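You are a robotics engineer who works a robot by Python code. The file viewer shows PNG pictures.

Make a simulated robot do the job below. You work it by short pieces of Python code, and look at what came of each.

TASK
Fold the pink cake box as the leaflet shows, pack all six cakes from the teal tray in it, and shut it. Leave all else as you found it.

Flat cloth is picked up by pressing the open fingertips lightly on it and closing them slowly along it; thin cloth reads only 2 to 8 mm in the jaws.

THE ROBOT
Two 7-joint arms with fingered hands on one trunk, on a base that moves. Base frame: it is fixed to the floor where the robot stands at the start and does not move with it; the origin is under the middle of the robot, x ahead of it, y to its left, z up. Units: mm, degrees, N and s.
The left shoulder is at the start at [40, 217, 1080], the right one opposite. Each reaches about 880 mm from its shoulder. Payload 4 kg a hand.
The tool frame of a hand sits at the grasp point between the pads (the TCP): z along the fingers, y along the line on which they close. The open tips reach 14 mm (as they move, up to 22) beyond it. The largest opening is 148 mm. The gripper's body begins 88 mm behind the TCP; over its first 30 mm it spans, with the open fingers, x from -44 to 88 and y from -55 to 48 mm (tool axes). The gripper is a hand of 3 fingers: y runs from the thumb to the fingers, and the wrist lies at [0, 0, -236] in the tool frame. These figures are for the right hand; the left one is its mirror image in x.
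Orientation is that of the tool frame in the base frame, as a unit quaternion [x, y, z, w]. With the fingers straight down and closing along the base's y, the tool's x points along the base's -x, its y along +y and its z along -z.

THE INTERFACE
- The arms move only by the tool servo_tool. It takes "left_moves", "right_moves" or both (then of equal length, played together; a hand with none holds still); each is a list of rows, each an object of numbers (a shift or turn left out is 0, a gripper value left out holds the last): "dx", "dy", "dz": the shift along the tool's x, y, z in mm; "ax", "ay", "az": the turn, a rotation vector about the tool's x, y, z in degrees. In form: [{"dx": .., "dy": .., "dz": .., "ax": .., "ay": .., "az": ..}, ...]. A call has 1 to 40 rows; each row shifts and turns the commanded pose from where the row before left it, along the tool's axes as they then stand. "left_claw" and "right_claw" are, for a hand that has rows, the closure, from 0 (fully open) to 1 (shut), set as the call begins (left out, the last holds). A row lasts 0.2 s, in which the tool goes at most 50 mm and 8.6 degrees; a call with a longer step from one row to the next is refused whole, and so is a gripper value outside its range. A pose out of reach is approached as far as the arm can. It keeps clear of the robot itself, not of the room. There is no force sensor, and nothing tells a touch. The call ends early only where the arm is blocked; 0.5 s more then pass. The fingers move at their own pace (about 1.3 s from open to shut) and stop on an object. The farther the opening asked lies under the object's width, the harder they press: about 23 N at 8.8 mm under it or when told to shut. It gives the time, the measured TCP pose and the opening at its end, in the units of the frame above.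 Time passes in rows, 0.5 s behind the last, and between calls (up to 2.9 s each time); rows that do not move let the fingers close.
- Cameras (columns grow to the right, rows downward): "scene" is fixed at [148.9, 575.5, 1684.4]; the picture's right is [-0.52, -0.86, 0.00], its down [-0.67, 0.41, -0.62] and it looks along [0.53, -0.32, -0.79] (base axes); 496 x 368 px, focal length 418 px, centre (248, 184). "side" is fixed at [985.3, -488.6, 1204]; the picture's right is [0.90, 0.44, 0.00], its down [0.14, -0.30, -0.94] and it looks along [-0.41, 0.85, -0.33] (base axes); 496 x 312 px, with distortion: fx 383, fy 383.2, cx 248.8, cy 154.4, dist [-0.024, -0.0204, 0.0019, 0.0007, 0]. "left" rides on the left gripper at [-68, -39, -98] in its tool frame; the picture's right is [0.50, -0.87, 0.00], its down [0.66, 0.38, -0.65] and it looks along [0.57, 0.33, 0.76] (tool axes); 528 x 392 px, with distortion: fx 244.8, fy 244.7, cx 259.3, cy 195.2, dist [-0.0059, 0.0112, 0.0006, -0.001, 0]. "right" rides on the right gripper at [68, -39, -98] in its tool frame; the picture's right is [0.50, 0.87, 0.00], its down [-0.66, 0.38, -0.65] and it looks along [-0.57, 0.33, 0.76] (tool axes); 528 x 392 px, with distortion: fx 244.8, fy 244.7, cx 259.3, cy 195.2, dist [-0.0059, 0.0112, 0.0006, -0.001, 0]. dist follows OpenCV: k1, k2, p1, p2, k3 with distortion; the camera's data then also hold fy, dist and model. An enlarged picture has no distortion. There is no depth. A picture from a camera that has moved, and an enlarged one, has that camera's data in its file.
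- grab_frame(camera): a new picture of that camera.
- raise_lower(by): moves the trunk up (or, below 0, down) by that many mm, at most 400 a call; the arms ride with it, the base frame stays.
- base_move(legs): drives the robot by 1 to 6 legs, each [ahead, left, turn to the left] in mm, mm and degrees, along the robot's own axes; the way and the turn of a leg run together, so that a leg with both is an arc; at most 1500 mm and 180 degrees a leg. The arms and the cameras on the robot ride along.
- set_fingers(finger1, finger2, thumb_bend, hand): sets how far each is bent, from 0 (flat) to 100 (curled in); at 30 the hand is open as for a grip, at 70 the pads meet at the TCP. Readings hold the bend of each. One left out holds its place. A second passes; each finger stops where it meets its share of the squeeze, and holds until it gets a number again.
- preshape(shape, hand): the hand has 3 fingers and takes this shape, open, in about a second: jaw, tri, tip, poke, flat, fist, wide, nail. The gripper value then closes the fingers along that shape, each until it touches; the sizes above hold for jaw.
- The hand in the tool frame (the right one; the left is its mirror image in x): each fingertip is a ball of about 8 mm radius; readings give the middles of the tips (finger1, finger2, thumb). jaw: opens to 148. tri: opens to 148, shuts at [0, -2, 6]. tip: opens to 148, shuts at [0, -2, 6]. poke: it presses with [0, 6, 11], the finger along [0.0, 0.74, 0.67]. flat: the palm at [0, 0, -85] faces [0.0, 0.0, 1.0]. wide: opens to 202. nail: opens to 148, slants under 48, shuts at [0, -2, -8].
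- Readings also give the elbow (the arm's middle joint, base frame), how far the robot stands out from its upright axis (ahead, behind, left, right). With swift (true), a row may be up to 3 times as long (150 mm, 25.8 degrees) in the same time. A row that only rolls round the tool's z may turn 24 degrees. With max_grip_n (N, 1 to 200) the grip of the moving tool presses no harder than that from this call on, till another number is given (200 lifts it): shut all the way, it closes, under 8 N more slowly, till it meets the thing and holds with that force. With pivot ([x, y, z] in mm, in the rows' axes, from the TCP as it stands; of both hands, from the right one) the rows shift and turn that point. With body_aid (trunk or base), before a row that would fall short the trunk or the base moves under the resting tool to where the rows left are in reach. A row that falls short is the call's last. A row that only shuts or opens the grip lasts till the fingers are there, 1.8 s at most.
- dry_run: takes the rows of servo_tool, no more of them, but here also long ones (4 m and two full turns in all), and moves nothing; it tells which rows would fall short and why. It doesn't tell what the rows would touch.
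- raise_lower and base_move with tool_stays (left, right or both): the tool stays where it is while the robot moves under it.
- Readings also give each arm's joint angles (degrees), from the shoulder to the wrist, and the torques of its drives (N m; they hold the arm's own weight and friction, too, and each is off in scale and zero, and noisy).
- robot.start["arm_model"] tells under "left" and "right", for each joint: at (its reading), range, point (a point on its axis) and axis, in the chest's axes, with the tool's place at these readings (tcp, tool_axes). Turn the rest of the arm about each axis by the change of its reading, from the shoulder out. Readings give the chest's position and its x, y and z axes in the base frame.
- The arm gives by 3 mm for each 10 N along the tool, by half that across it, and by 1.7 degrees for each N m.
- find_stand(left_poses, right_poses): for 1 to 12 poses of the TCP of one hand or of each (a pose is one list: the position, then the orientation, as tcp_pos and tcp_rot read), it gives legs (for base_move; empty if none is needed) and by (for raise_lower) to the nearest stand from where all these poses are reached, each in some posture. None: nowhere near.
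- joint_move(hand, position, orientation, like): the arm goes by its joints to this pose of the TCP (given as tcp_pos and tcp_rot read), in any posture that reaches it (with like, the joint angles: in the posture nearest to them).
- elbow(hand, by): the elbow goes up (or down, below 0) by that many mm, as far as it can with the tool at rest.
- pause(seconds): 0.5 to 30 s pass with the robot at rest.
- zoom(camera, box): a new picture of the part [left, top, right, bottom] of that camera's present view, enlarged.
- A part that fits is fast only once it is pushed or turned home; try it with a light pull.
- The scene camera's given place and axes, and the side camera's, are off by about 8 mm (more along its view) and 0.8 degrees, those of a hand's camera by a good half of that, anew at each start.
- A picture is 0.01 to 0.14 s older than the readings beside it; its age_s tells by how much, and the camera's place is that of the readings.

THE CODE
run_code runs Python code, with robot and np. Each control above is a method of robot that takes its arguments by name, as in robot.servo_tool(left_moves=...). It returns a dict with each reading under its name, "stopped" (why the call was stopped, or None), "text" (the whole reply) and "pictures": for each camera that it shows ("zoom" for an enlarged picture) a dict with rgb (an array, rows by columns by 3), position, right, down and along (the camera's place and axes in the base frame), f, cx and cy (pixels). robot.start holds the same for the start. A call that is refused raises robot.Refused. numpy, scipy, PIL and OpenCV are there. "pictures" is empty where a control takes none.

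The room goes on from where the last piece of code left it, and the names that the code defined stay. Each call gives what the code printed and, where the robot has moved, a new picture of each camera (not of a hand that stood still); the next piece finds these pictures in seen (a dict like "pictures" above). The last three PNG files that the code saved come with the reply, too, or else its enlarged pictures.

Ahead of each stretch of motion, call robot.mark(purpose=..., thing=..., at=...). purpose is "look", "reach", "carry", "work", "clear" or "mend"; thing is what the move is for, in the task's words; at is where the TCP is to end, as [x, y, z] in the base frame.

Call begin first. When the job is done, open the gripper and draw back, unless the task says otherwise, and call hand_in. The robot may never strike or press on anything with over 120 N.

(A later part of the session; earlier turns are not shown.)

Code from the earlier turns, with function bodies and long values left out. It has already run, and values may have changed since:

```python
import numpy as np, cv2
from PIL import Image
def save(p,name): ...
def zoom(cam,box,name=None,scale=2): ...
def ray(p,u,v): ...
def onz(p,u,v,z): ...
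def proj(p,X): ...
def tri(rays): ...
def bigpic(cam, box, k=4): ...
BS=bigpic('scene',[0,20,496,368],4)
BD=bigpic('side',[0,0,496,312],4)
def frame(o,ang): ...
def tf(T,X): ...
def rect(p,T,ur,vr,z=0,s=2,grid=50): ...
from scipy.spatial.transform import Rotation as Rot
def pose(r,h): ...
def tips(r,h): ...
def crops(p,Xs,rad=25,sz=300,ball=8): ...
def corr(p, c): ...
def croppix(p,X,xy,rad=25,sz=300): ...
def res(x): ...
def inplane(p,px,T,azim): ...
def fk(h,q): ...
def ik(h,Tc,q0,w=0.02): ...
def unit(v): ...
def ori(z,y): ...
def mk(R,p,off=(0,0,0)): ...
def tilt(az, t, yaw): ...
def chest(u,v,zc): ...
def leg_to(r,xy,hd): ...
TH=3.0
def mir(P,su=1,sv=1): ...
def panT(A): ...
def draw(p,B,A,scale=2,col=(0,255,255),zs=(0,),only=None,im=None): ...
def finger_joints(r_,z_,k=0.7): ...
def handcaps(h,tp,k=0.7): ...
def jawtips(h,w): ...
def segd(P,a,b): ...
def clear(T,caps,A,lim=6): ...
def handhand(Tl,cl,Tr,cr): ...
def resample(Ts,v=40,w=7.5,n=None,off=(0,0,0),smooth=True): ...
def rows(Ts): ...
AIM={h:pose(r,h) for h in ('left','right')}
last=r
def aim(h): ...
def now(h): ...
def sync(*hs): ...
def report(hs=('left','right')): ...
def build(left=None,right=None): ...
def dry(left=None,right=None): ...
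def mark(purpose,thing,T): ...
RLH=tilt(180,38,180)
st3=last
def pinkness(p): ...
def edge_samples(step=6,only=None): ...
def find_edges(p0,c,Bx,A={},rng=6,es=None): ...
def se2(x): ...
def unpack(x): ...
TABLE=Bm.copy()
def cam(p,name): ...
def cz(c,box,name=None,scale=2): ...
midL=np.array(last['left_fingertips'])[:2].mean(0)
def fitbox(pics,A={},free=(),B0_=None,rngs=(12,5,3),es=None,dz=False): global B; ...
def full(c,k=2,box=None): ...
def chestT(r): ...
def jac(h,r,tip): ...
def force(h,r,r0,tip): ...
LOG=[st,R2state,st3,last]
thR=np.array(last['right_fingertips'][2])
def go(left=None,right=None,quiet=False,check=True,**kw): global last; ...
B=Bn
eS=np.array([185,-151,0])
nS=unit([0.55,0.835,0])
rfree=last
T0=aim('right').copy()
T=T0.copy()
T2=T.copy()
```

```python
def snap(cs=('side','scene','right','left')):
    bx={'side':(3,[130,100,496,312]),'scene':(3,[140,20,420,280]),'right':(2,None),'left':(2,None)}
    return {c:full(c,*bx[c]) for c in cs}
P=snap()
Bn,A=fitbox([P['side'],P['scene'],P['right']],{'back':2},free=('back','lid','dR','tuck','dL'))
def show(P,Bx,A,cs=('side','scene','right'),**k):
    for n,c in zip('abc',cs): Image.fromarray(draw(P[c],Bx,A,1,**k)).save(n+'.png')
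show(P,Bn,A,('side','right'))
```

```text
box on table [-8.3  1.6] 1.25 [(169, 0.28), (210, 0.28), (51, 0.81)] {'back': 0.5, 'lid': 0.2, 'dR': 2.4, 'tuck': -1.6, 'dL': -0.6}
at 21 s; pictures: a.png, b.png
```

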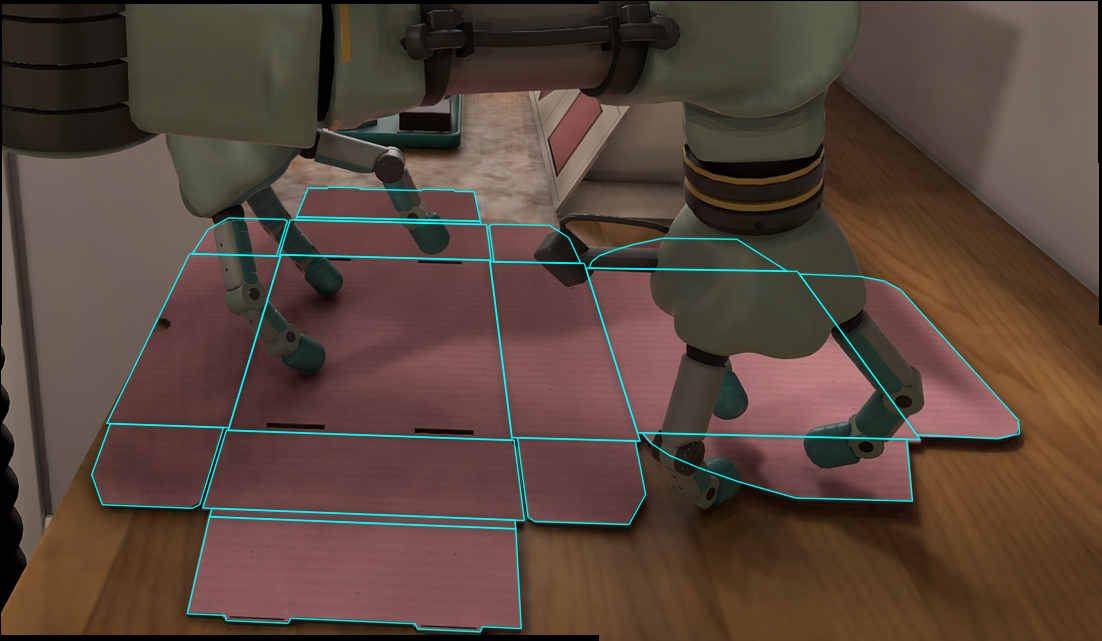

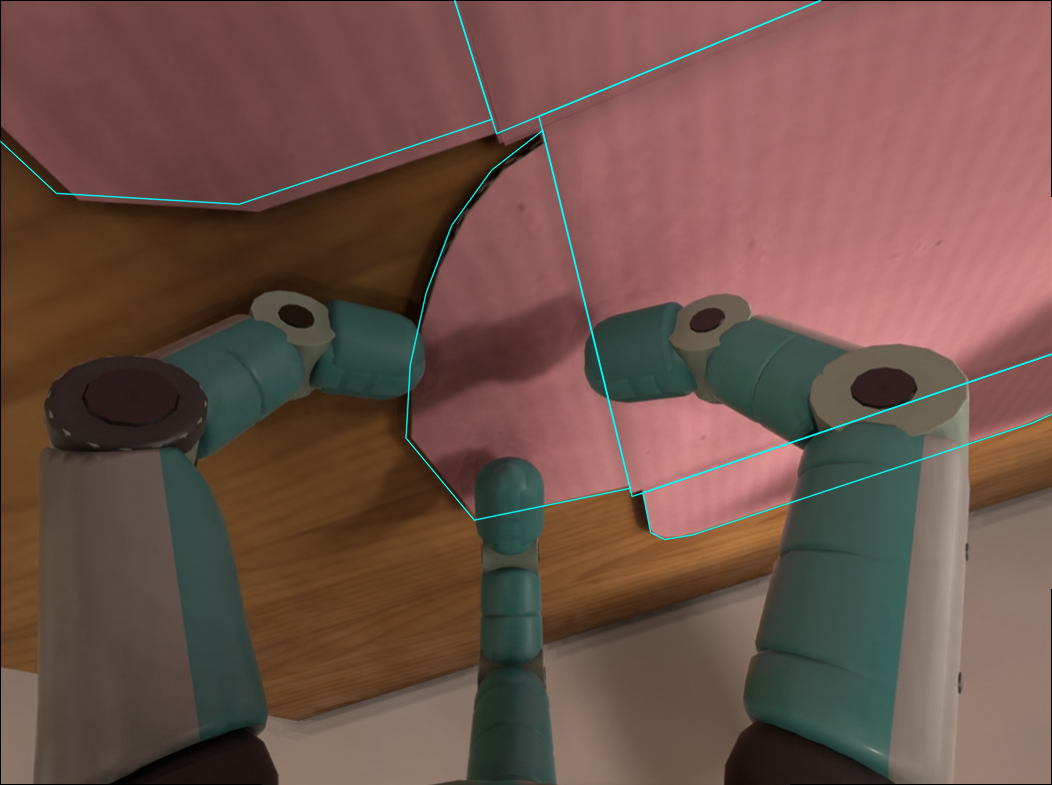

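```python
Bprev=B.copy(); B=Bn
Tn=now('right'); Ta=aim('right'); thR=np.array([0.1,-30.2,-7.7])
c0=tf(Ta,thR); print('aim centre',c0,'meas',tf(Tn,thR))
cR=handcaps('right',[[26.3,15.1,-7.6],[-25.9,14.8,-8.5],thR],0.35)
ct=c0+6.4*nS+[0,0,-5]; ctool=tf(np.linalg.inv(Ta),ct); print(ct,ctool)
rad=45.; wp=[Ta]
for ph,t,az in ((15,20,-133),(27,33,-128),(40,46,-122),(52,56,-118)):
    p=ct+[0,rad*(np.cos(np.radians(4))-np.cos(np.radians(ph))),rad*(np.sin(np.radians(ph))-np.sin(np.radians(4)))]+1.0*nS*ph/52
    T=mk(tilt(az,t,az+180),p,ctool); wp.append(T)
    Tm=T.copy(); Tm[:3,3]+=Tn[:3,3]-Ta[:3,3]+[0,0,2]; print(ph,clear(Tm,cR,{'dR':ph},5))
pr=resample(wp,v=5,w=5,off=ctool); dry(None,pr)
```

```text
aim centre [ 179.79 -155.87   10.  ] meas [ 178.21 -154.46    9.43]
[ 183.31 -150.53    5.  ] [  1.55 -25.25  -1.43]
15 [(2.3, 'f2t', 'dR')]
27 [(1.4, 'f2t', 'dR')]
40 [(0.1, 'f2t', 'dR')]
52 [(-1.1, 'f2t', 'dR')]
10 rows: every row is in reach
right fingertips at the last pose, as now bent (base frame): [[910.0, 68.0, 939.0], [962.0, 63.0, 939.0], [933.0, 40.0, 900.0]]
at 21 s; pictures: scene, side
```

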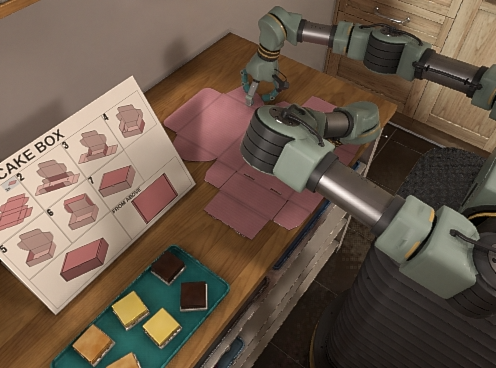

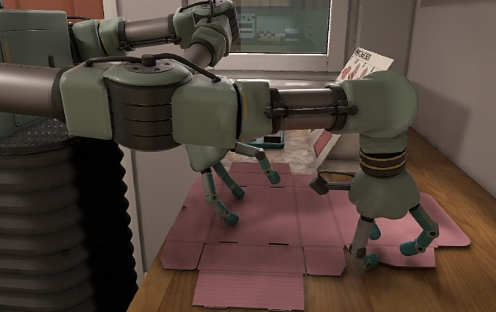

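```python
mark('work','pink cake box lid',pr[-1])
go(right=pr)
print(force('left',last,st3,midL))
cz('side',[300,170,440,285],'a.png'); cz('right',[100,80,400,300],'b.png')
```

```text
t 23.8
right tcp [ 189.3 -118.5   56.9] off aim [-3.1  1.2 -0.5] [ 0.1 -0.1  0.1] w 43.4 bend [62.0, 62.0, 51.0]
   tips [[167.1, -104.4, 73.7], [212.8, -129.6, 74.0], [178.3, -138.8, 36.9]] q [65.9, 30.6, -52.6, 59.5, -98.2, 69.8, 108.5] 
   tq [20.39, 2.07, 5.02, 2.72, 0.74, -0.27, -0.08] tool tips [[26.3, 15.1, -7.6], [-25.9, 14.8, -8.5], [0.3, -29.5, -8.0]]
(array([ 2.39,  2.71, 12.03]), array([-0.2, -0.2,  0. , -0. , -0.1,  0. ,  0. ]))
at 24 s; pictures: scene, right, side, a.png, b.png
```

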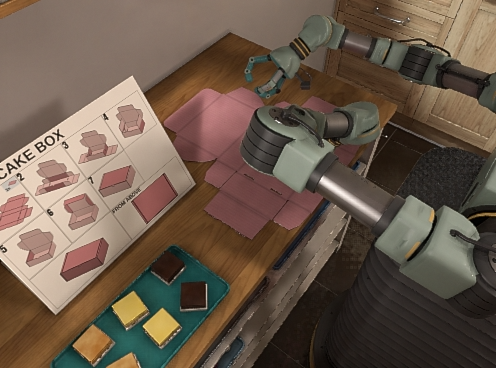

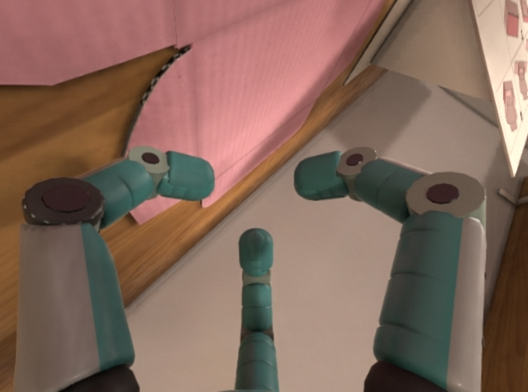

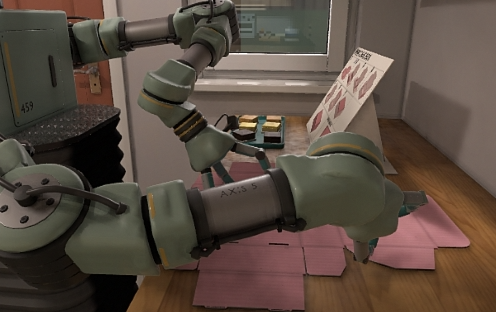

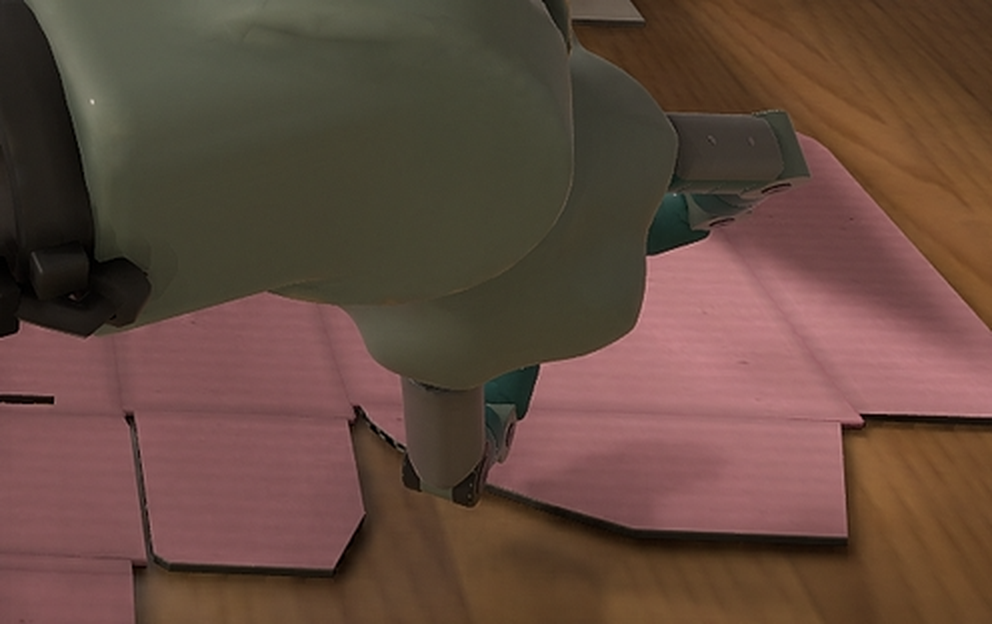

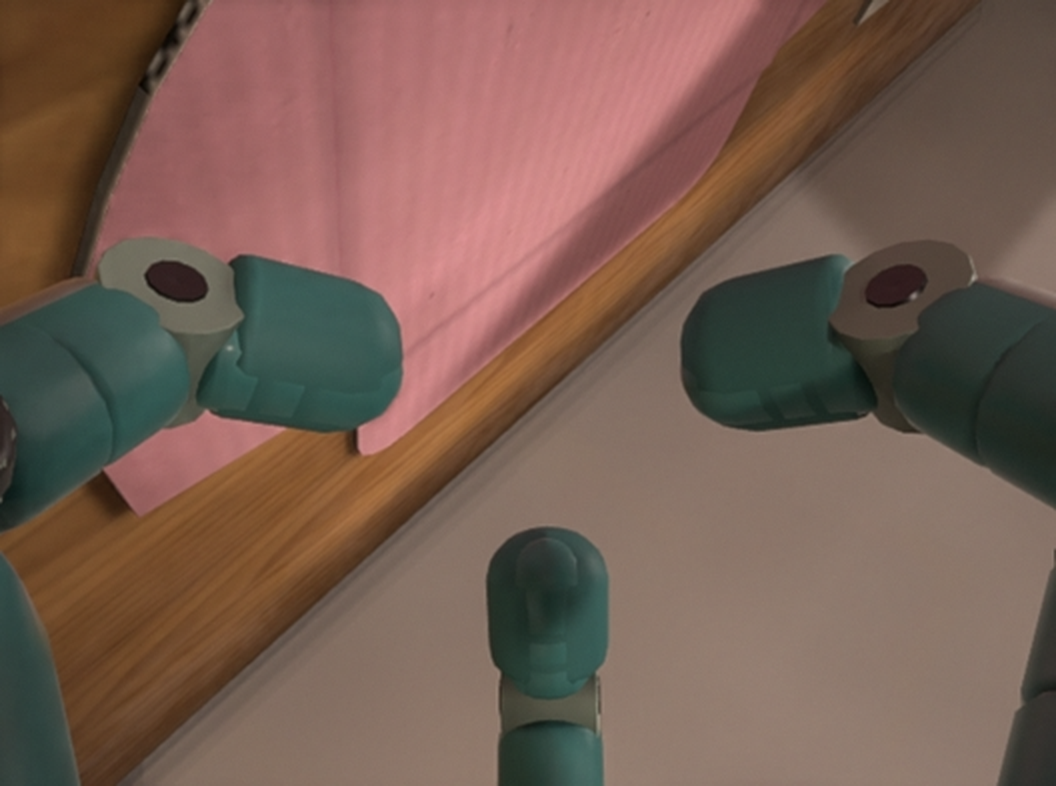

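```python
P=snap(('side','scene','right'))
Bn,A=fitbox(list(P.values()),{},free=('back','lid','dR'))
B=Bn; sync('right')
RS=tilt(-135,15,45)
T=aim('left').copy(); T[2,3]-=8; T[0,3]+=2
pl=resample([aim('left'),T],v=2)
pr=resample([aim('right'),mk(tilt(-130,32,50),eS-17*nS+[0,0,26],thR),mk(RS,eS-15*nS+[0,0,8],thR)],v=[12,6],off=thR)
mark('mend','pink cake box lid',pr[-1])
go(pl,pr); rfree=last
print(force('left',last,st3,midL))
```

```text
box on table [-8.5  1.6] 1.29 [(135, 0.44), (217, 0.33), (71, 1.06)] {'back': 0.5, 'lid': -0.4, 'dR': 0.5}
t 26.5
left tcp [-18.1  -0.9  31.7] off aim [-1.1  0.8 14.1] [0.2 0.4 0.3] w 99.9 bend [43.0, 43.0, 43.0]
   tips [[-34.6, 49.7, 10.3], [-37.5, -51.0, 9.3], [31.8, -1.5, 62.4]] q [100.1, 5.4, -113.2, 115.5, -156.1, 97.6, 88.7] 
   tq [3.64, -0.48, -0.22, 0.33, 1.73, -1.05, 0.17] tool tips [[-50.2, 27.1, 6.4], [50.6, 28.1, 6.5], [-0.6, -58.3, 6.2]]
right tcp [ 198.7 -143.3   11. ] off aim [-0.2 -1.7  2.6] [-0.1 -0.3 -0.1] w 43.4 bend [62.0, 62.0, 51.0]
   tips [[188.9, -115.7, 22.2], [225.4, -153.0, 23.2], [176.8, -164.6, 11.0]] q [83.9, 12.9, -79.9, 32.3, -120.6, 90.5, 125.4] 
   tq [23.38, 0.1, 4.04, 0.19, 0.5, -0.06, -0.14] tool tips [[26.3, 15.1, -7.6], [-25.9, 14.8, -8.5], [0.3, -29.5, -8.0]]
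(array([-3.48,  5.47, 30.86]), array([ 0.3,  1.1, -0. ,  0.2,  0.1, -0.1,  0.1]))
at 27 s; pictures: scene, right, side, 299_zoom.png, 300_zoom.png, 301_zoom.png
```

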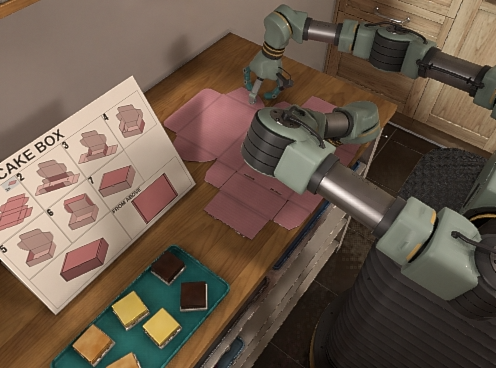

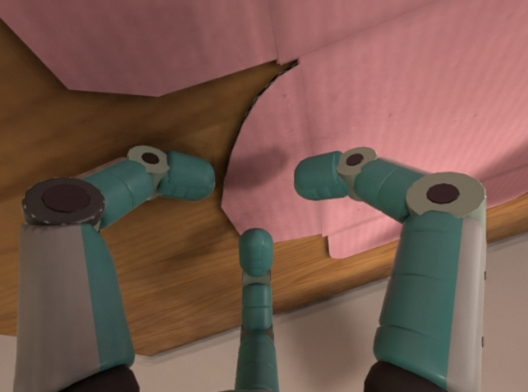

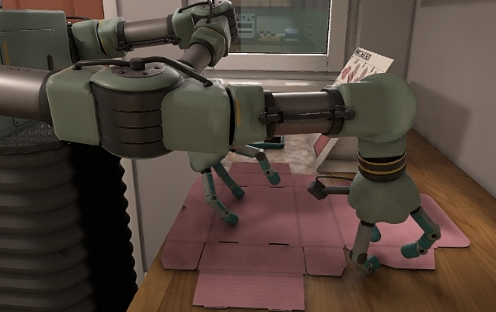

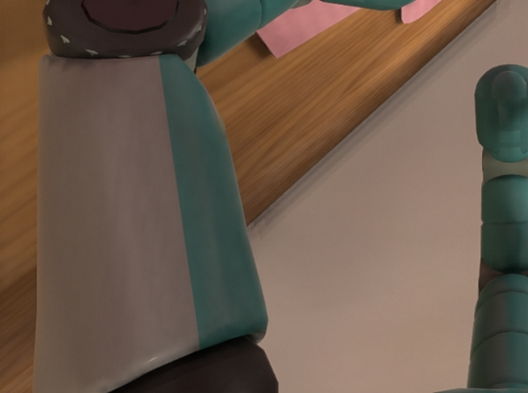

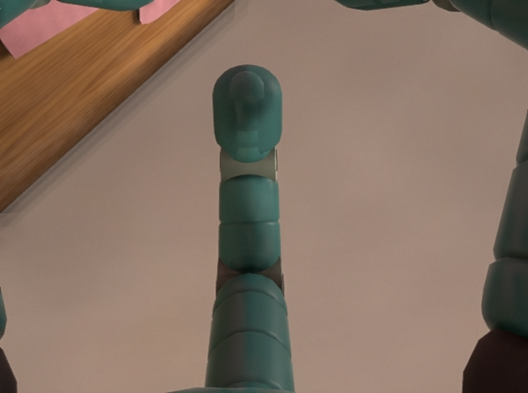

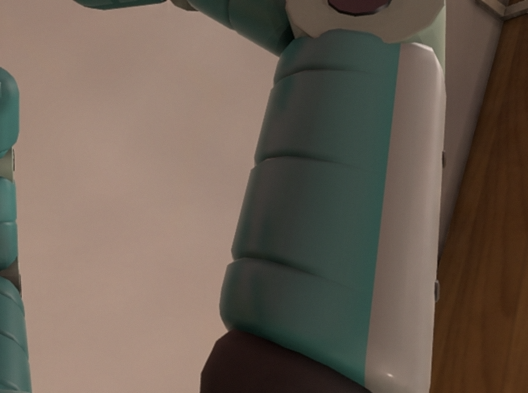

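```python
sync('right')
Tc=mk(RS,eS-6.4*nS+[0,0,2.5],thR); ct=eS+[0,0,-2.5]; ctool=tf(np.linalg.inv(Tc),ct)
wp=[aim('right'),mk(RS,eS-12*nS+[0,0,0],thR),mk(RS,eS+[0,0,0],thR)]
for ph,t in ((5,17),(12,25),(22,33),(36,38)):
    a=np.radians(ph); p=ct+[0,45*(1-np.cos(a)),45*np.sin(a)]+6.4*(nS*np.cos(a)-np.array([0,0,np.sin(a)]))
    wp.append(mk(tilt(-135,t,45),p,ctool))
pr=resample(wp,v=[5,5,3,3,4,5],w=4,off=ctool,smooth=False)
mark('work','pink cake box lid',pr[-1])
go(right=pr)
print(force('left',last,st3,midL),force('right',last,rfree,thR))
cz('side',[300,170,440,285],'a.png'); cz('right',[100,80,400,300],'b.png')
```

```text
t 29.7
right tcp [ 203.8 -122.8   34.4] off aim [ 0.2  1.6 -0.5] [-0.2 -0.  -0.1] w 43.3 bend [62.0, 62.0, 51.0]
   tips [[190.3, -99.0, 49.6], [226.6, -136.5, 50.3], [183.6, -142.5, 22.6]] q [75.2, 28.1, -69.3, 62.2, -116.5, 69.5, 143.2] 
   tq [20.98, 2.02, 6.24, 1.92, 0.42, -0.42, -0.11] tool tips [[26.3, 15.1, -7.6], [-25.9, 14.8, -8.5], [0.3, -29.5, -8.0]]
(array([ 1.  ,  6.45, 31.43]), array([ 0.4, -0. , -0. , -0.1,  0.1, -0. , -0. ])) (array([-0.65, -0.02, -1.8 ]), array([-3.8,  1.9,  1.5,  1.6, -0.1, -0.1,  0. ]))
at 30 s; pictures: scene, right, side, a.png, b.png
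```

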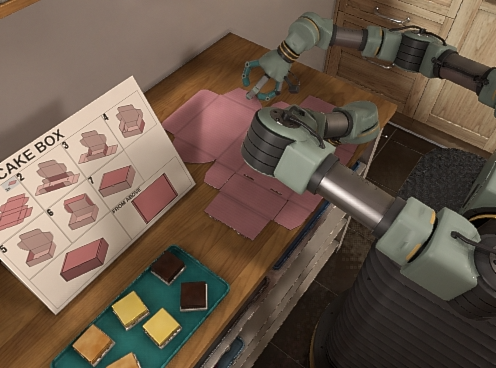

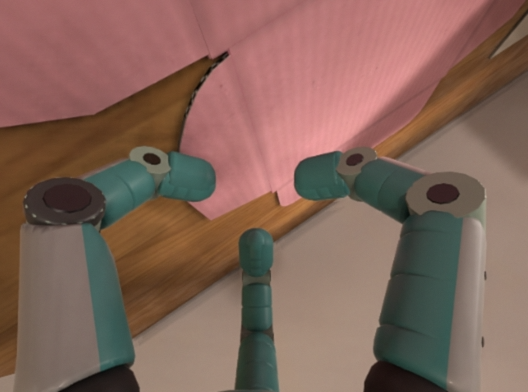

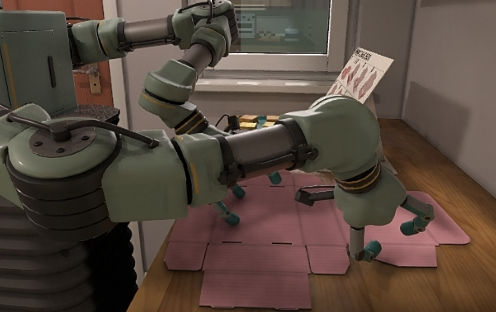

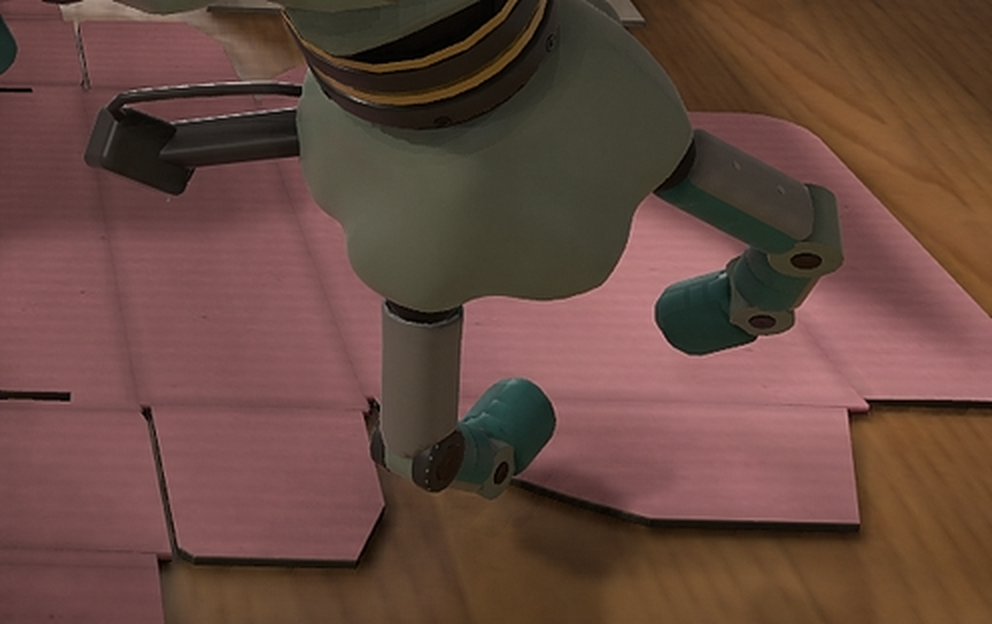

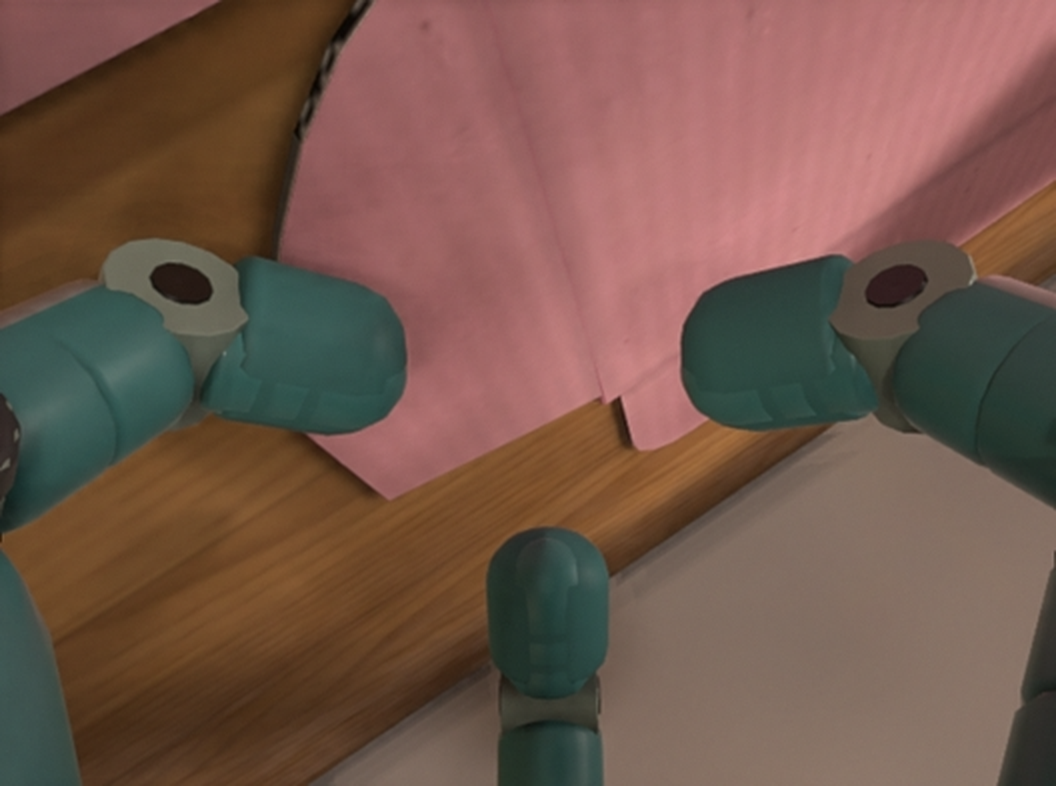

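```python
P=snap(('side','scene'))
Bn,A=fitbox(list(P.values()),{},B0_=B@se2([1,0,1]))
B=Bn; sync('right')
f1L=np.array([-50.3,29,6]); thR=np.array([0,-53,6.])
RLP=Rot.from_euler('x',-9,degrees=True).as_matrix()@tilt(180,30,180)
RRP=tilt(-150,24,30)
Pl=tf(aim('left'),midL); pn=tf(now('left'),midL)
pl=resample([aim('left'),mk(RLH,pn+[0,0,12],midL),mk(RLP,[60,70,55],midL),mk(RLP,[153,160,22],f1L),mk(RLP,[153,160,12],f1L)],v=[12,40,35,8],off=midL)
pr=resample([aim('right'),mk(tilt(-145,28,35),[160,-160,40],thR),mk(RRP,[153,-160,20],thR),mk(RRP,[153,-160,10],thR)],v=[12,10,8],off=thR)
cl=handcaps('left',jawtips('left',100)); cR=handcaps('right',jawtips('right',90))
print(clear(mk(RLP,[146,160,5],f1L),cl,{},5),clear(mk(RRP,[146,-160,5],thR),cR,{},5))
print('left cam',tf(pl[-1],[-68,-39,-98]),'thumb',tf(pl[-1],[0,-58,6]))
dry(pl,pr)
BSc=cam(BS,'scene');BDc=cam(BD,'side')
Image.fromarray(draw(P['side'],B,{},1)).save('a.png')
for a_,b_ in (((132,76),(394,60)),((195,183),(315,169))):
    X,e=tri([ray(cam(robot.start['pictures']['scene'],'scene'),*a_),ray(cam(robot.start['pictures']['side'],'side'),*b_)]); print('leaflet',tf(np.linalg.inv(TABLE),X),e)
```

```text
box on table [-6.1  2.7] 2.59 [(176, 0.36), (215, 0.31)] {}
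[(0.0, 'f0t', 'table'), (0.8, 'f0t', 'eBL')] [(0.0, 'f2t', 'table'), (0.7, 'f2t', 'eBR')]
left cam [159.89 196.89 131.77] thumb [228.34 117.12  62.83]
11 rows: every row is in reach
left fingertips at the last pose, as now bent (base frame): [[793.0, 311.0, 876.0], [833.0, 219.0, 893.0], [879.0, 302.0, 927.0]]
right fingertips at the last pose, as now bent (base frame): [[934.0, 79.0, 914.0], [976.0, 48.0, 913.0], [931.0, 31.0, 895.0]]
leaflet [267.98 213.98 258.32] [0.9486134767602286, 0.9486134767600073]
leaflet [118.85 214.08   5.95] [2.295836112497594, 2.295836112497544]
at 30 s; pictures: scene, side, a.png
```

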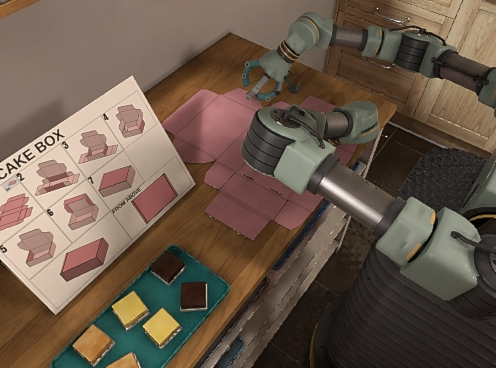

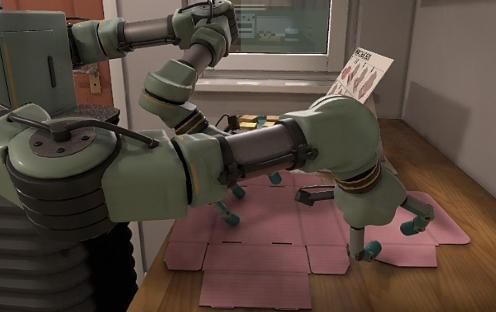

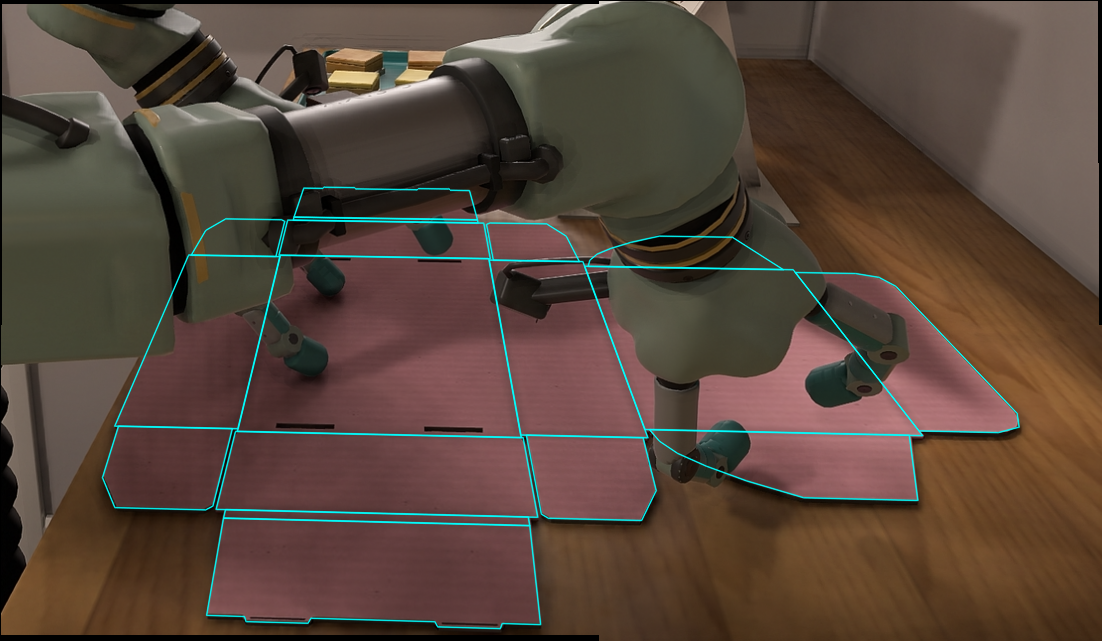

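```python
pl=resample([aim('left'),mk(RLH,pn+[0,0,12],midL),mk(RLP,[60,65,55],midL),mk(RLP,[153,150,24],f1L),mk(RLP,[153,150,12],f1L)],v=[12,40,35,8],off=midL)
pr=resample([aim('right'),mk(tilt(-145,30,35),[160,-156,32],thR),mk(RRP,[153,-150,22],thR),mk(RRP,[153,-150,10],thR)],v=[12,4,3],off=thR,n=len(pl)-1)
mark('reach','pink cake box',pl[-1])
go(pl[:5],pr[:5],quiet=True)
go(pl[4:],pr[4:],right_claw=0.39)
sync('left','right'); rfree=last
```

```text
t 34.5
left tcp [173.7 103.7  38.5] off aim [-1.4  0.3 -0.8] [-0.  -0.2 -0.1] w 101.7 bend [43.0, 43.0, 43.0]
   tips [[152.4, 150.5, 11.2], [150.9, 49.6, 27.0], [227.2, 107.9, 62.1]] q [91.7, 22.5, -101.2, 80.0, -131.0, 68.8, 52.1] 
   tq [19.27, 0.13, 7.17, -1.21, -0.35, -0.25, -0.07] tool tips [[-50.4, 28.3, 6.2], [51.7, 29.6, 5.8], [-0.6, -58.3, 6.2]]
right tcp [ 192.8 -126.3   34.9] off aim [-0.   0.8 -2.1] [0.3 0.1 0.1] w 90.6 bend [46.0, 46.0, 45.0]
   tips [[192.6, -73.2, 40.1], [238.1, -152.4, 40.3], [153.2, -149.2, 8.3]] q [81.9, 22.5, -78.1, 58.7, -125.7, 82.0, 159.5] 
   tq [22.42, 1.05, 6.14, 1.06, 0.3, -0.16, -0.15] tool tips [[46.0, 26.1, 6.3], [-45.3, 26.1, 5.5], [-0.1, -52.6, 5.7]]
at 35 s; pictures: scene, right, left, side
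```

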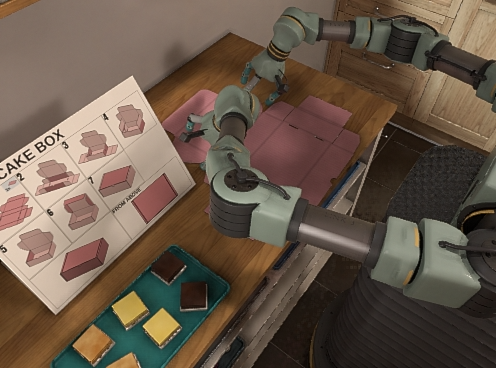

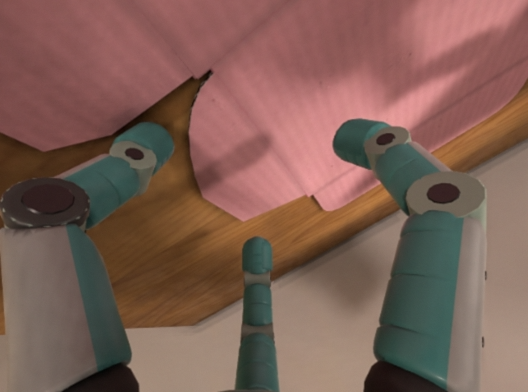

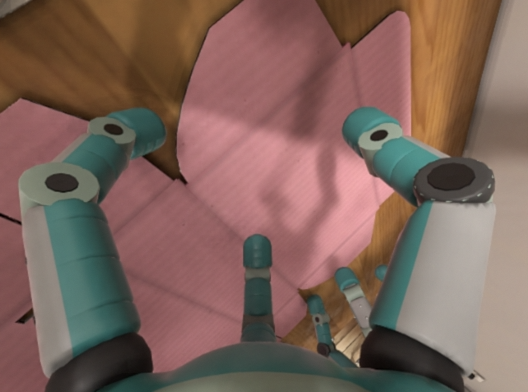

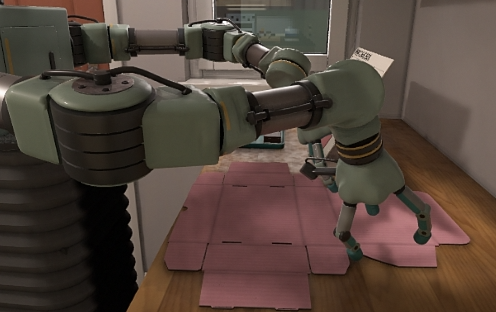

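```python
CV=[(cam_,bigpic(cam_,[0,0,528,392],2),B.copy()) for cam_ in ('left','right')]
f1L=np.array(last['left_fingertips'][0]); thR=np.array(last['right_fingertips'][2])
toB=np.linalg.inv(B)@TABLE
def seg(h,off,pts,v):
    T0=aim(h); return resample([T0]+[mk(T0[:3,:3],p,off) for p in pts],v=v,off=off,smooth=False)
pL=tf(aim('left'),f1L); pR=tf(aim('right'),thR)
pl=seg('left',f1L,[[pL[0],pL[1],2.5],tf(toB,[126.5,156,2.5])],[4,4])
pr=seg('right',thR,[[pR[0],pR[1],0.0],tf(toB,[126.5,-143,0.0])],[4,7])
mark('work','pink cake box',pl[-1])
go(pl,pr)
print(force('left',last,rfree,f1L),force('right',last,rfree,thR))
P=snap(('side','scene'))
Bn,A=fitbox(list(P.values()),{},B0_=TABLE@se2([-18,5,0]))
Image.fromarray(draw(P['side'],Bn,{},1)).save('a.png')
```

```text
t 36.3
left tcp [161.  101.4  33.4] off aim [0.4 1.1 3.6] [ 0.  -0.1  0.1] w 99.3 bend [44.0, 43.0, 43.0]
   tips [[140.3, 147.2, 6.4], [138.3, 47.3, 21.8], [214.4, 105.8, 57.1]] q [91.3, 23.0, -101.7, 83.2, -133.3, 69.5, 55.0] 
   tq [16.77, 0.03, 6.23, 0.2, 0.28, 0.19, 0.0] tool tips [[-49.4, 27.7, 6.4], [51.7, 29.6, 5.8], [-0.6, -58.3, 6.2]]
right tcp [ 165.1 -129.6   31.4] off aim [-0.3 -0.9  4.8] [-0.1 -0.2 -0.1] w 89.7 bend [46.0, 46.0, 46.0]
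   tips [[164.9, -76.6, 36.4], [210.9, -156.2, 36.4], [126.7, -151.5, 4.3]] q [80.6, 27.3, -78.4, 69.5, -128.0, 82.6, 165.5] 
   tq [17.35, 1.17, 3.94, 0.2, 0.6, 0.76, -0.14] tool tips [[46.0, 26.1, 6.3], [-46.0, 26.1, 6.1], [0.2, -51.4, 6.7]]
(array([2.36, 0.31, 2.55]), array([-0.3,  0.4,  0. ,  0.6, -0.1, -0. , -0.1])) (array([2.7 , 0.88, 6.53]), array([-0.4, -0.4,  0.4, -0.6,  0. ,  0. , -0. ]))
box on table [-17.3   7.8] -0.66 [(172, 0.38), (167, 0.28)] {}
at 36 s; pictures: scene, right, left, side, a.png
```

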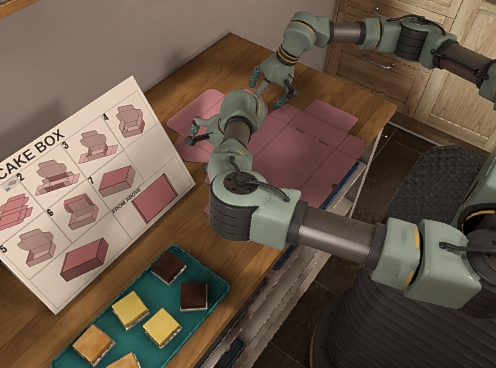

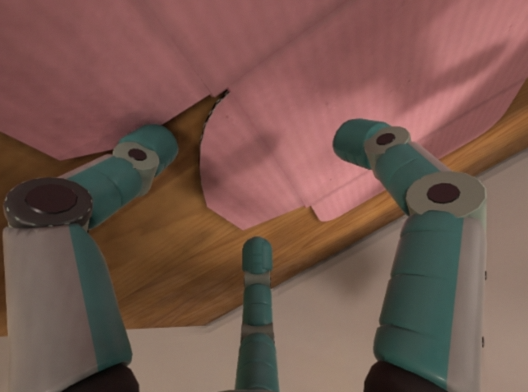

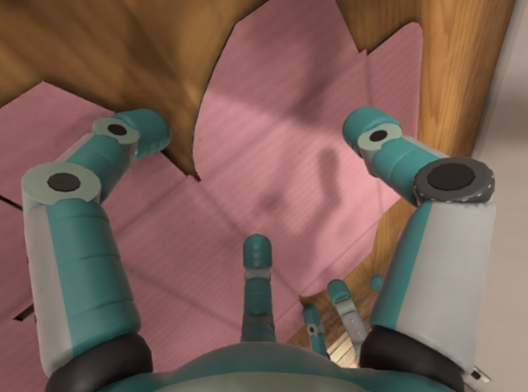

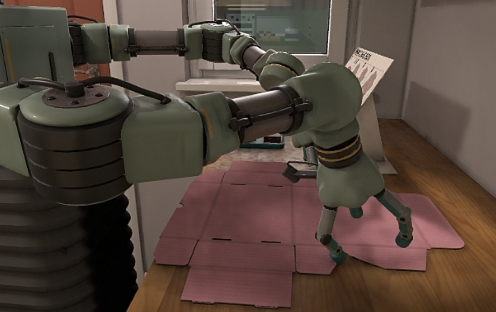

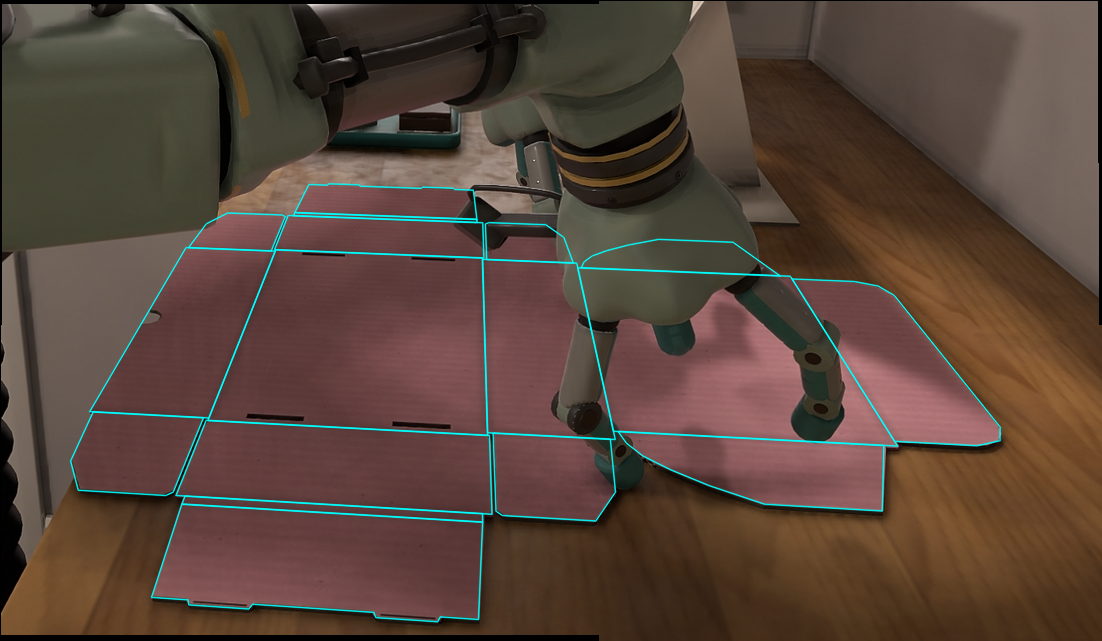

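```python
B=Bn
Ta={h:np.linalg.inv(pose(last,h))@AIM[h] for h in AIM}
T=aim('left').copy(); T[0,3]-=91
mark('carry','pink cake box',T)
last=robot.base_move(legs=[[-91,0,0]]); LOG.append(last); print(last['stopped'],last['robot x, y, heading'])
for h in AIM: AIM[h]=pose(last,h)@Ta[h]
P=snap()
Bn,A=fitbox([P['side'],P['scene']],{},B0_=B@se2([-91,0,0]),free=('front',))
for c in ('left','right'): fitbox([P[c]],{},B0_=Bn)
B=Bn; report()
Image.fromarray(draw(P['side'],Bn,A,1)).save('a.png')
```

```text
None [141.5, -94.1, 21.3]
box on table [-123.2    8.2] -1.61 [(141, 0.35), (218, 0.31)] {'front': 1.1}
box on table [-125.    10.1] -1.37 [(102, 0.42)] {}
box on table [-123.4    6.2] -0.77 [(64, 0.46)] {}
left tcp [177.7 105.1  32.8] off aim [0.4 1.1 3.6] [ 0.  -0.1  0.1] w 101.1 bend [43.0, 43.0, 43.0]
   tips [[153.6, 149.9, 6.5], [159.0, 49.5, 21.1], [230.8, 113.2, 56.3]] q [91.3, 22.7, -101.7, 82.7, -132.8, 69.8, 54.7] 
   tq [17.1, 0.45, 5.74, -0.53, -0.27, -0.29, -0.05] tool tips [[-49.9, 27.5, 6.0], [51.7, 29.6, 5.8], [-0.6, -58.3, 6.2]]
right tcp [ 197.5 -125.5   31.4] off aim [-0.2 -0.9  4.8] [-0.1 -0.2 -0.1] w 89.4 bend [46.0, 46.0, 46.0]
   tips [[193.6, -72.6, 36.2], [245.2, -148.8, 35.7], [159.5, -150.9, 4.3]] q [80.9, 26.8, -78.8, 68.3, -127.5, 83.5, 164.6] 
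   tq [18.05, 0.56, 5.53, 0.59, 0.12, -0.57, -0.08] tool tips [[46.0, 26.1, 6.3], [-46.0, 26.1, 6.1], [0.1, -52.7, 7.0]]
at 38 s; pictures: scene, right, left, side, a.png
```

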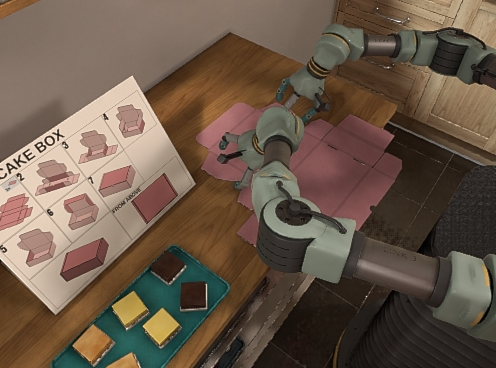

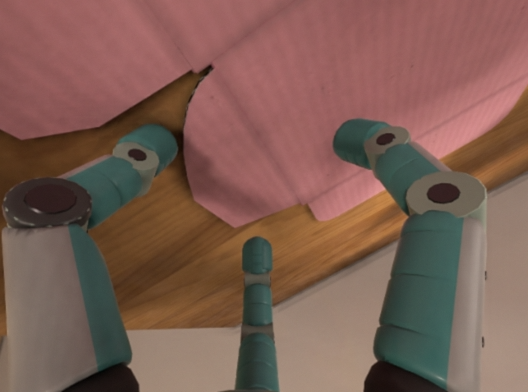

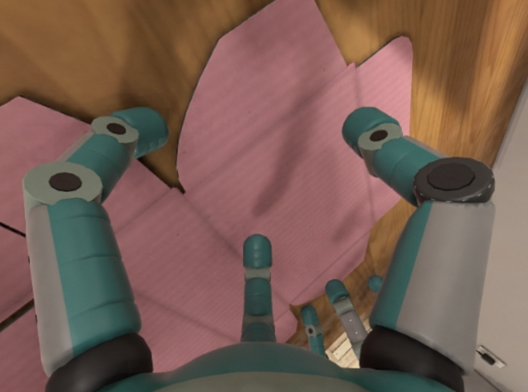

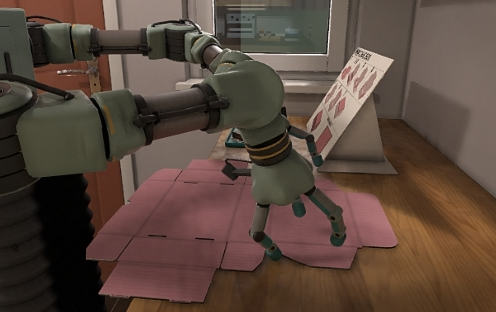

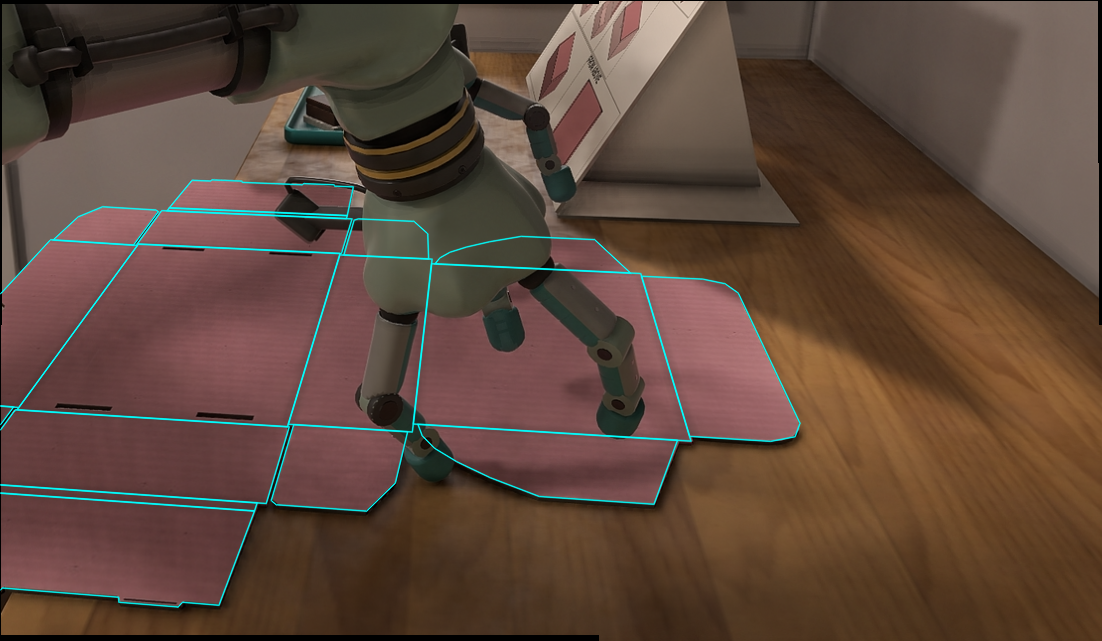

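```python
def snap(cs=('side','scene','right','left')):
    bx={'side':(3,[40,80,440,312]),'scene':(3,[170,40,440,300]),'right':(2,None),'left':(2,None)}
    return {c:full(c,*bx[c]) for c in cs}
def rz(a): return Rot.from_euler('z',a,degrees=True).as_matrix()
def nailtips(h,r_=30.2):
    sx=1 if h=='right' else -1
    return np.array([[sx*r_*.866,r_/2,-8],[-sx*r_*.866,r_/2,-8],[0,-r_,-8]])
ROLL={'right':{2:0,1:-120,0:120},'left':{2:0,1:120,0:-120}}
for h in ('right','left'):
    for i in range(3): print(h,i,(rz(ROLL[h][i])@nailtips(h)[i]).round(0),(rz(-ROLL[h][i])@nailtips(h)[i]).round(0))
def ikpath(h,Ts,q0=None):
    Ci=np.linalg.inv(chestT(last))@B; q=np.array(last[h+'_joint angles']) if q0 is None else q0; out=[]
    for T in Ts:
        q,e=ik(h,Ci@T,q); out.append(np.r_[q.round(0),round(e,1)])
    return np.array(out)
ntR=nailtips('right'); cRn=handcaps('right',ntR,0.35)
def underpose(Tp,pt,inc,psi,rho,fi,h='right',side=-1,tp=None,gap=8):
    # finger fi under the panel (frame Tp) at flat point pt; wrist toward side*v, yawed psi toward +u, inclined inc to the inner side
    tp=nailtips(h) if tp is None else tp
    az=side*(90-psi); R=tilt(az,90-inc,az+180)@rz(rho+ROLL[h][fi])
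    return Tp@mk(R,[pt[0],pt[1],-TH-gap],tp[fi])
ROLL={'right':{2:0,1:120,0:-120},'left':{2:0,1:-120,0:120}}
for fi in (2,1):
    Ts=[]
    for th,inc,psi,rho in ((22,20,-5,0),(45,15,0,0),(70,10,10,0),(95,8,20,0),(122,5,30,0)):
        A={'back':th}; T=underpose(panT(A)['back'],(140,-98),inc,psi,rho,fi); Ts.append(T)
        print(fi,th,tf(T,[0,0,-236]).round(0),clear(T,cRn,A,4))
    print(ikpath('right',Ts,np.array([70,35,-55,70,-95,70,90 if fi==2 else -30])))
```

```text
right 0 [-26.  15.  -8.] [  0. -30.  -8.]
right 1 [26. 15. -8.] [ -0. -30.  -8.]
right 2 [  0. -30.  -8.] [  0. -30.  -8.]
left 0 [26. 15. -8.] [ -0. -30.  -8.]
left 1 [-26.  15.  -8.] [  0. -30.  -8.]
left 2 [  0. -30.  -8.] [  0. -30.  -8.]
2 22 [  83. -301.  106.] [(-14.7, 'f2p', 'table'), (-13.7, 'f2m', 'table'), (-12.9, 'cam', 'sR'), (-12.8, 'cam', 'iR'), (-12.5, 'cam', 'oR'), (-11.1, 'f2p', 'eBR'), (-10.1, 'cam', 'table'), (-3.2, 'f2t', 'table'), (-0.5, 'cam', 'eBR'), (0.0, 'f2t', 'back'), (0.6, 'f2t', 'lid'), (3.0, 'palm', 'eBR')]
2 45 [  66. -310.   99.] [(-19.7, 'cam', 'iR'), (-19.4, 'cam', 'sR'), (-18.9, 'cam', 'table'), (-15.7, 'cam', 'oR'), (-8.9, 'cam', 'eBR'), (-5.8, 'f2p', 'eBR'), (0.0, 'f2t', 'back'), (0.2, 'palm', 'eBR'), (0.6, 'f2t', 'lid')]
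2 70 [  55. -314.  115.] [(-8.6, 'cam', 'table'), (-6.8, 'cam', 'iR'), (-4.8, 'cam', 'eBR'), (-2.5, 'cam', 'sR'), (-0.0, 'cam', 'oR'), (0.0, 'f2t', 'back'), (0.6, 'f2t', 'lid')]
2 95 [  12. -306.  133.] [(-0.0, 'f2t', 'back'), (0.6, 'f2t', 'lid'), (2.9, 'f0p', 'oR'), (3.2, 'cam', 'eBR'), (3.9, 'f0m', 'oR')]
2 122 [ -52. -292.  127.] [(-13.2, 'f0p', 'table'), (-12.2, 'f0m', 'table'), (-11.4, 'f0p', 'oR'), (-10.5, 'f0m', 'oR'), (-5.8, 'f0t', 'oR'), (-3.8, 'f0m', 'base'), (-3.5, 'f0t', 'table'), (-3.0, 'f0t', 'base'), (0.0, 'f2t', 'back'), (0.6, 'f2t', 'lid'), (3.4, 'palm', 'dR')]
[[  50.   33.  -44.   69.  -80.   69.   65.    0.]
 [  45.   34.  -39.   73.  -77.   71.   40.    0.]
 [  45.   36.  -39.   78.  -79.   75.   15.    0.]
 [  41.   41.  -39.   92.  -87.   66.    5.    0.]
 [  34.   46.  -38.  108. -101.   52.    0.    0.]]
1 22 [  83. -301.  106.] [(-14.7, 'f1p', 'table'), (-13.7, 'f1m', 'table'), (-11.1, 'f1p', 'eBR'), (-3.2, 'f1t', 'table'), (0.0, 'f1t', 'back'), (0.6, 'f1t', 'lid'), (3.0, 'palm', 'eBR')]
1 45 [  66. -310.   99.] [(-5.8, 'f1p', 'eBR'), (0.0, 'f1t', 'back'), (0.2, 'palm', 'eBR'), (0.6, 'f1t', 'lid')]
1 70 [  55. -314.  115.] [(0.0, 'f1t', 'back'), (0.6, 'f1t', 'lid')]
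1 95 [  12. -306.  133.] [(0.0, 'f1t', 'back'), (0.6, 'f1t', 'lid'), (2.9, 'f2p', 'oR'), (3.9, 'f2m', 'oR')]
1 122 [ -52. -292.  127.] [(-13.2, 'f2p', 'table'), (-12.2, 'f2m', 'table'), (-11.4, 'f2p', 'oR'), (-10.5, 'f2m', 'oR'), (-5.8, 'f2t', 'oR'), (-3.8, 'f2m', 'base'), (-3.5, 'f2t', 'table'), (-3.0, 'f2t', 'base'), (0.0, 'f1t', 'back'), (0.6, 'f1t', 'lid'), (3.4, 'palm', 'dR')]
[[  47.    31.   -37.    72.   -90.    72.  -170.     6.5]
 [  43.    38.   -39.    91.   -90.    56.  -170.    44.2]
 [  57.    50.   -68.   106.   -90.    30.  -170.    74.8]
 [  99.    43.  -137.    92.  -136.   -42.  -101.     0. ]
 [  88.    53.  -119.   108.  -154.   -12.  -133.     0. ]]
at 38 s; pictures: none, as the robot has not moved
```

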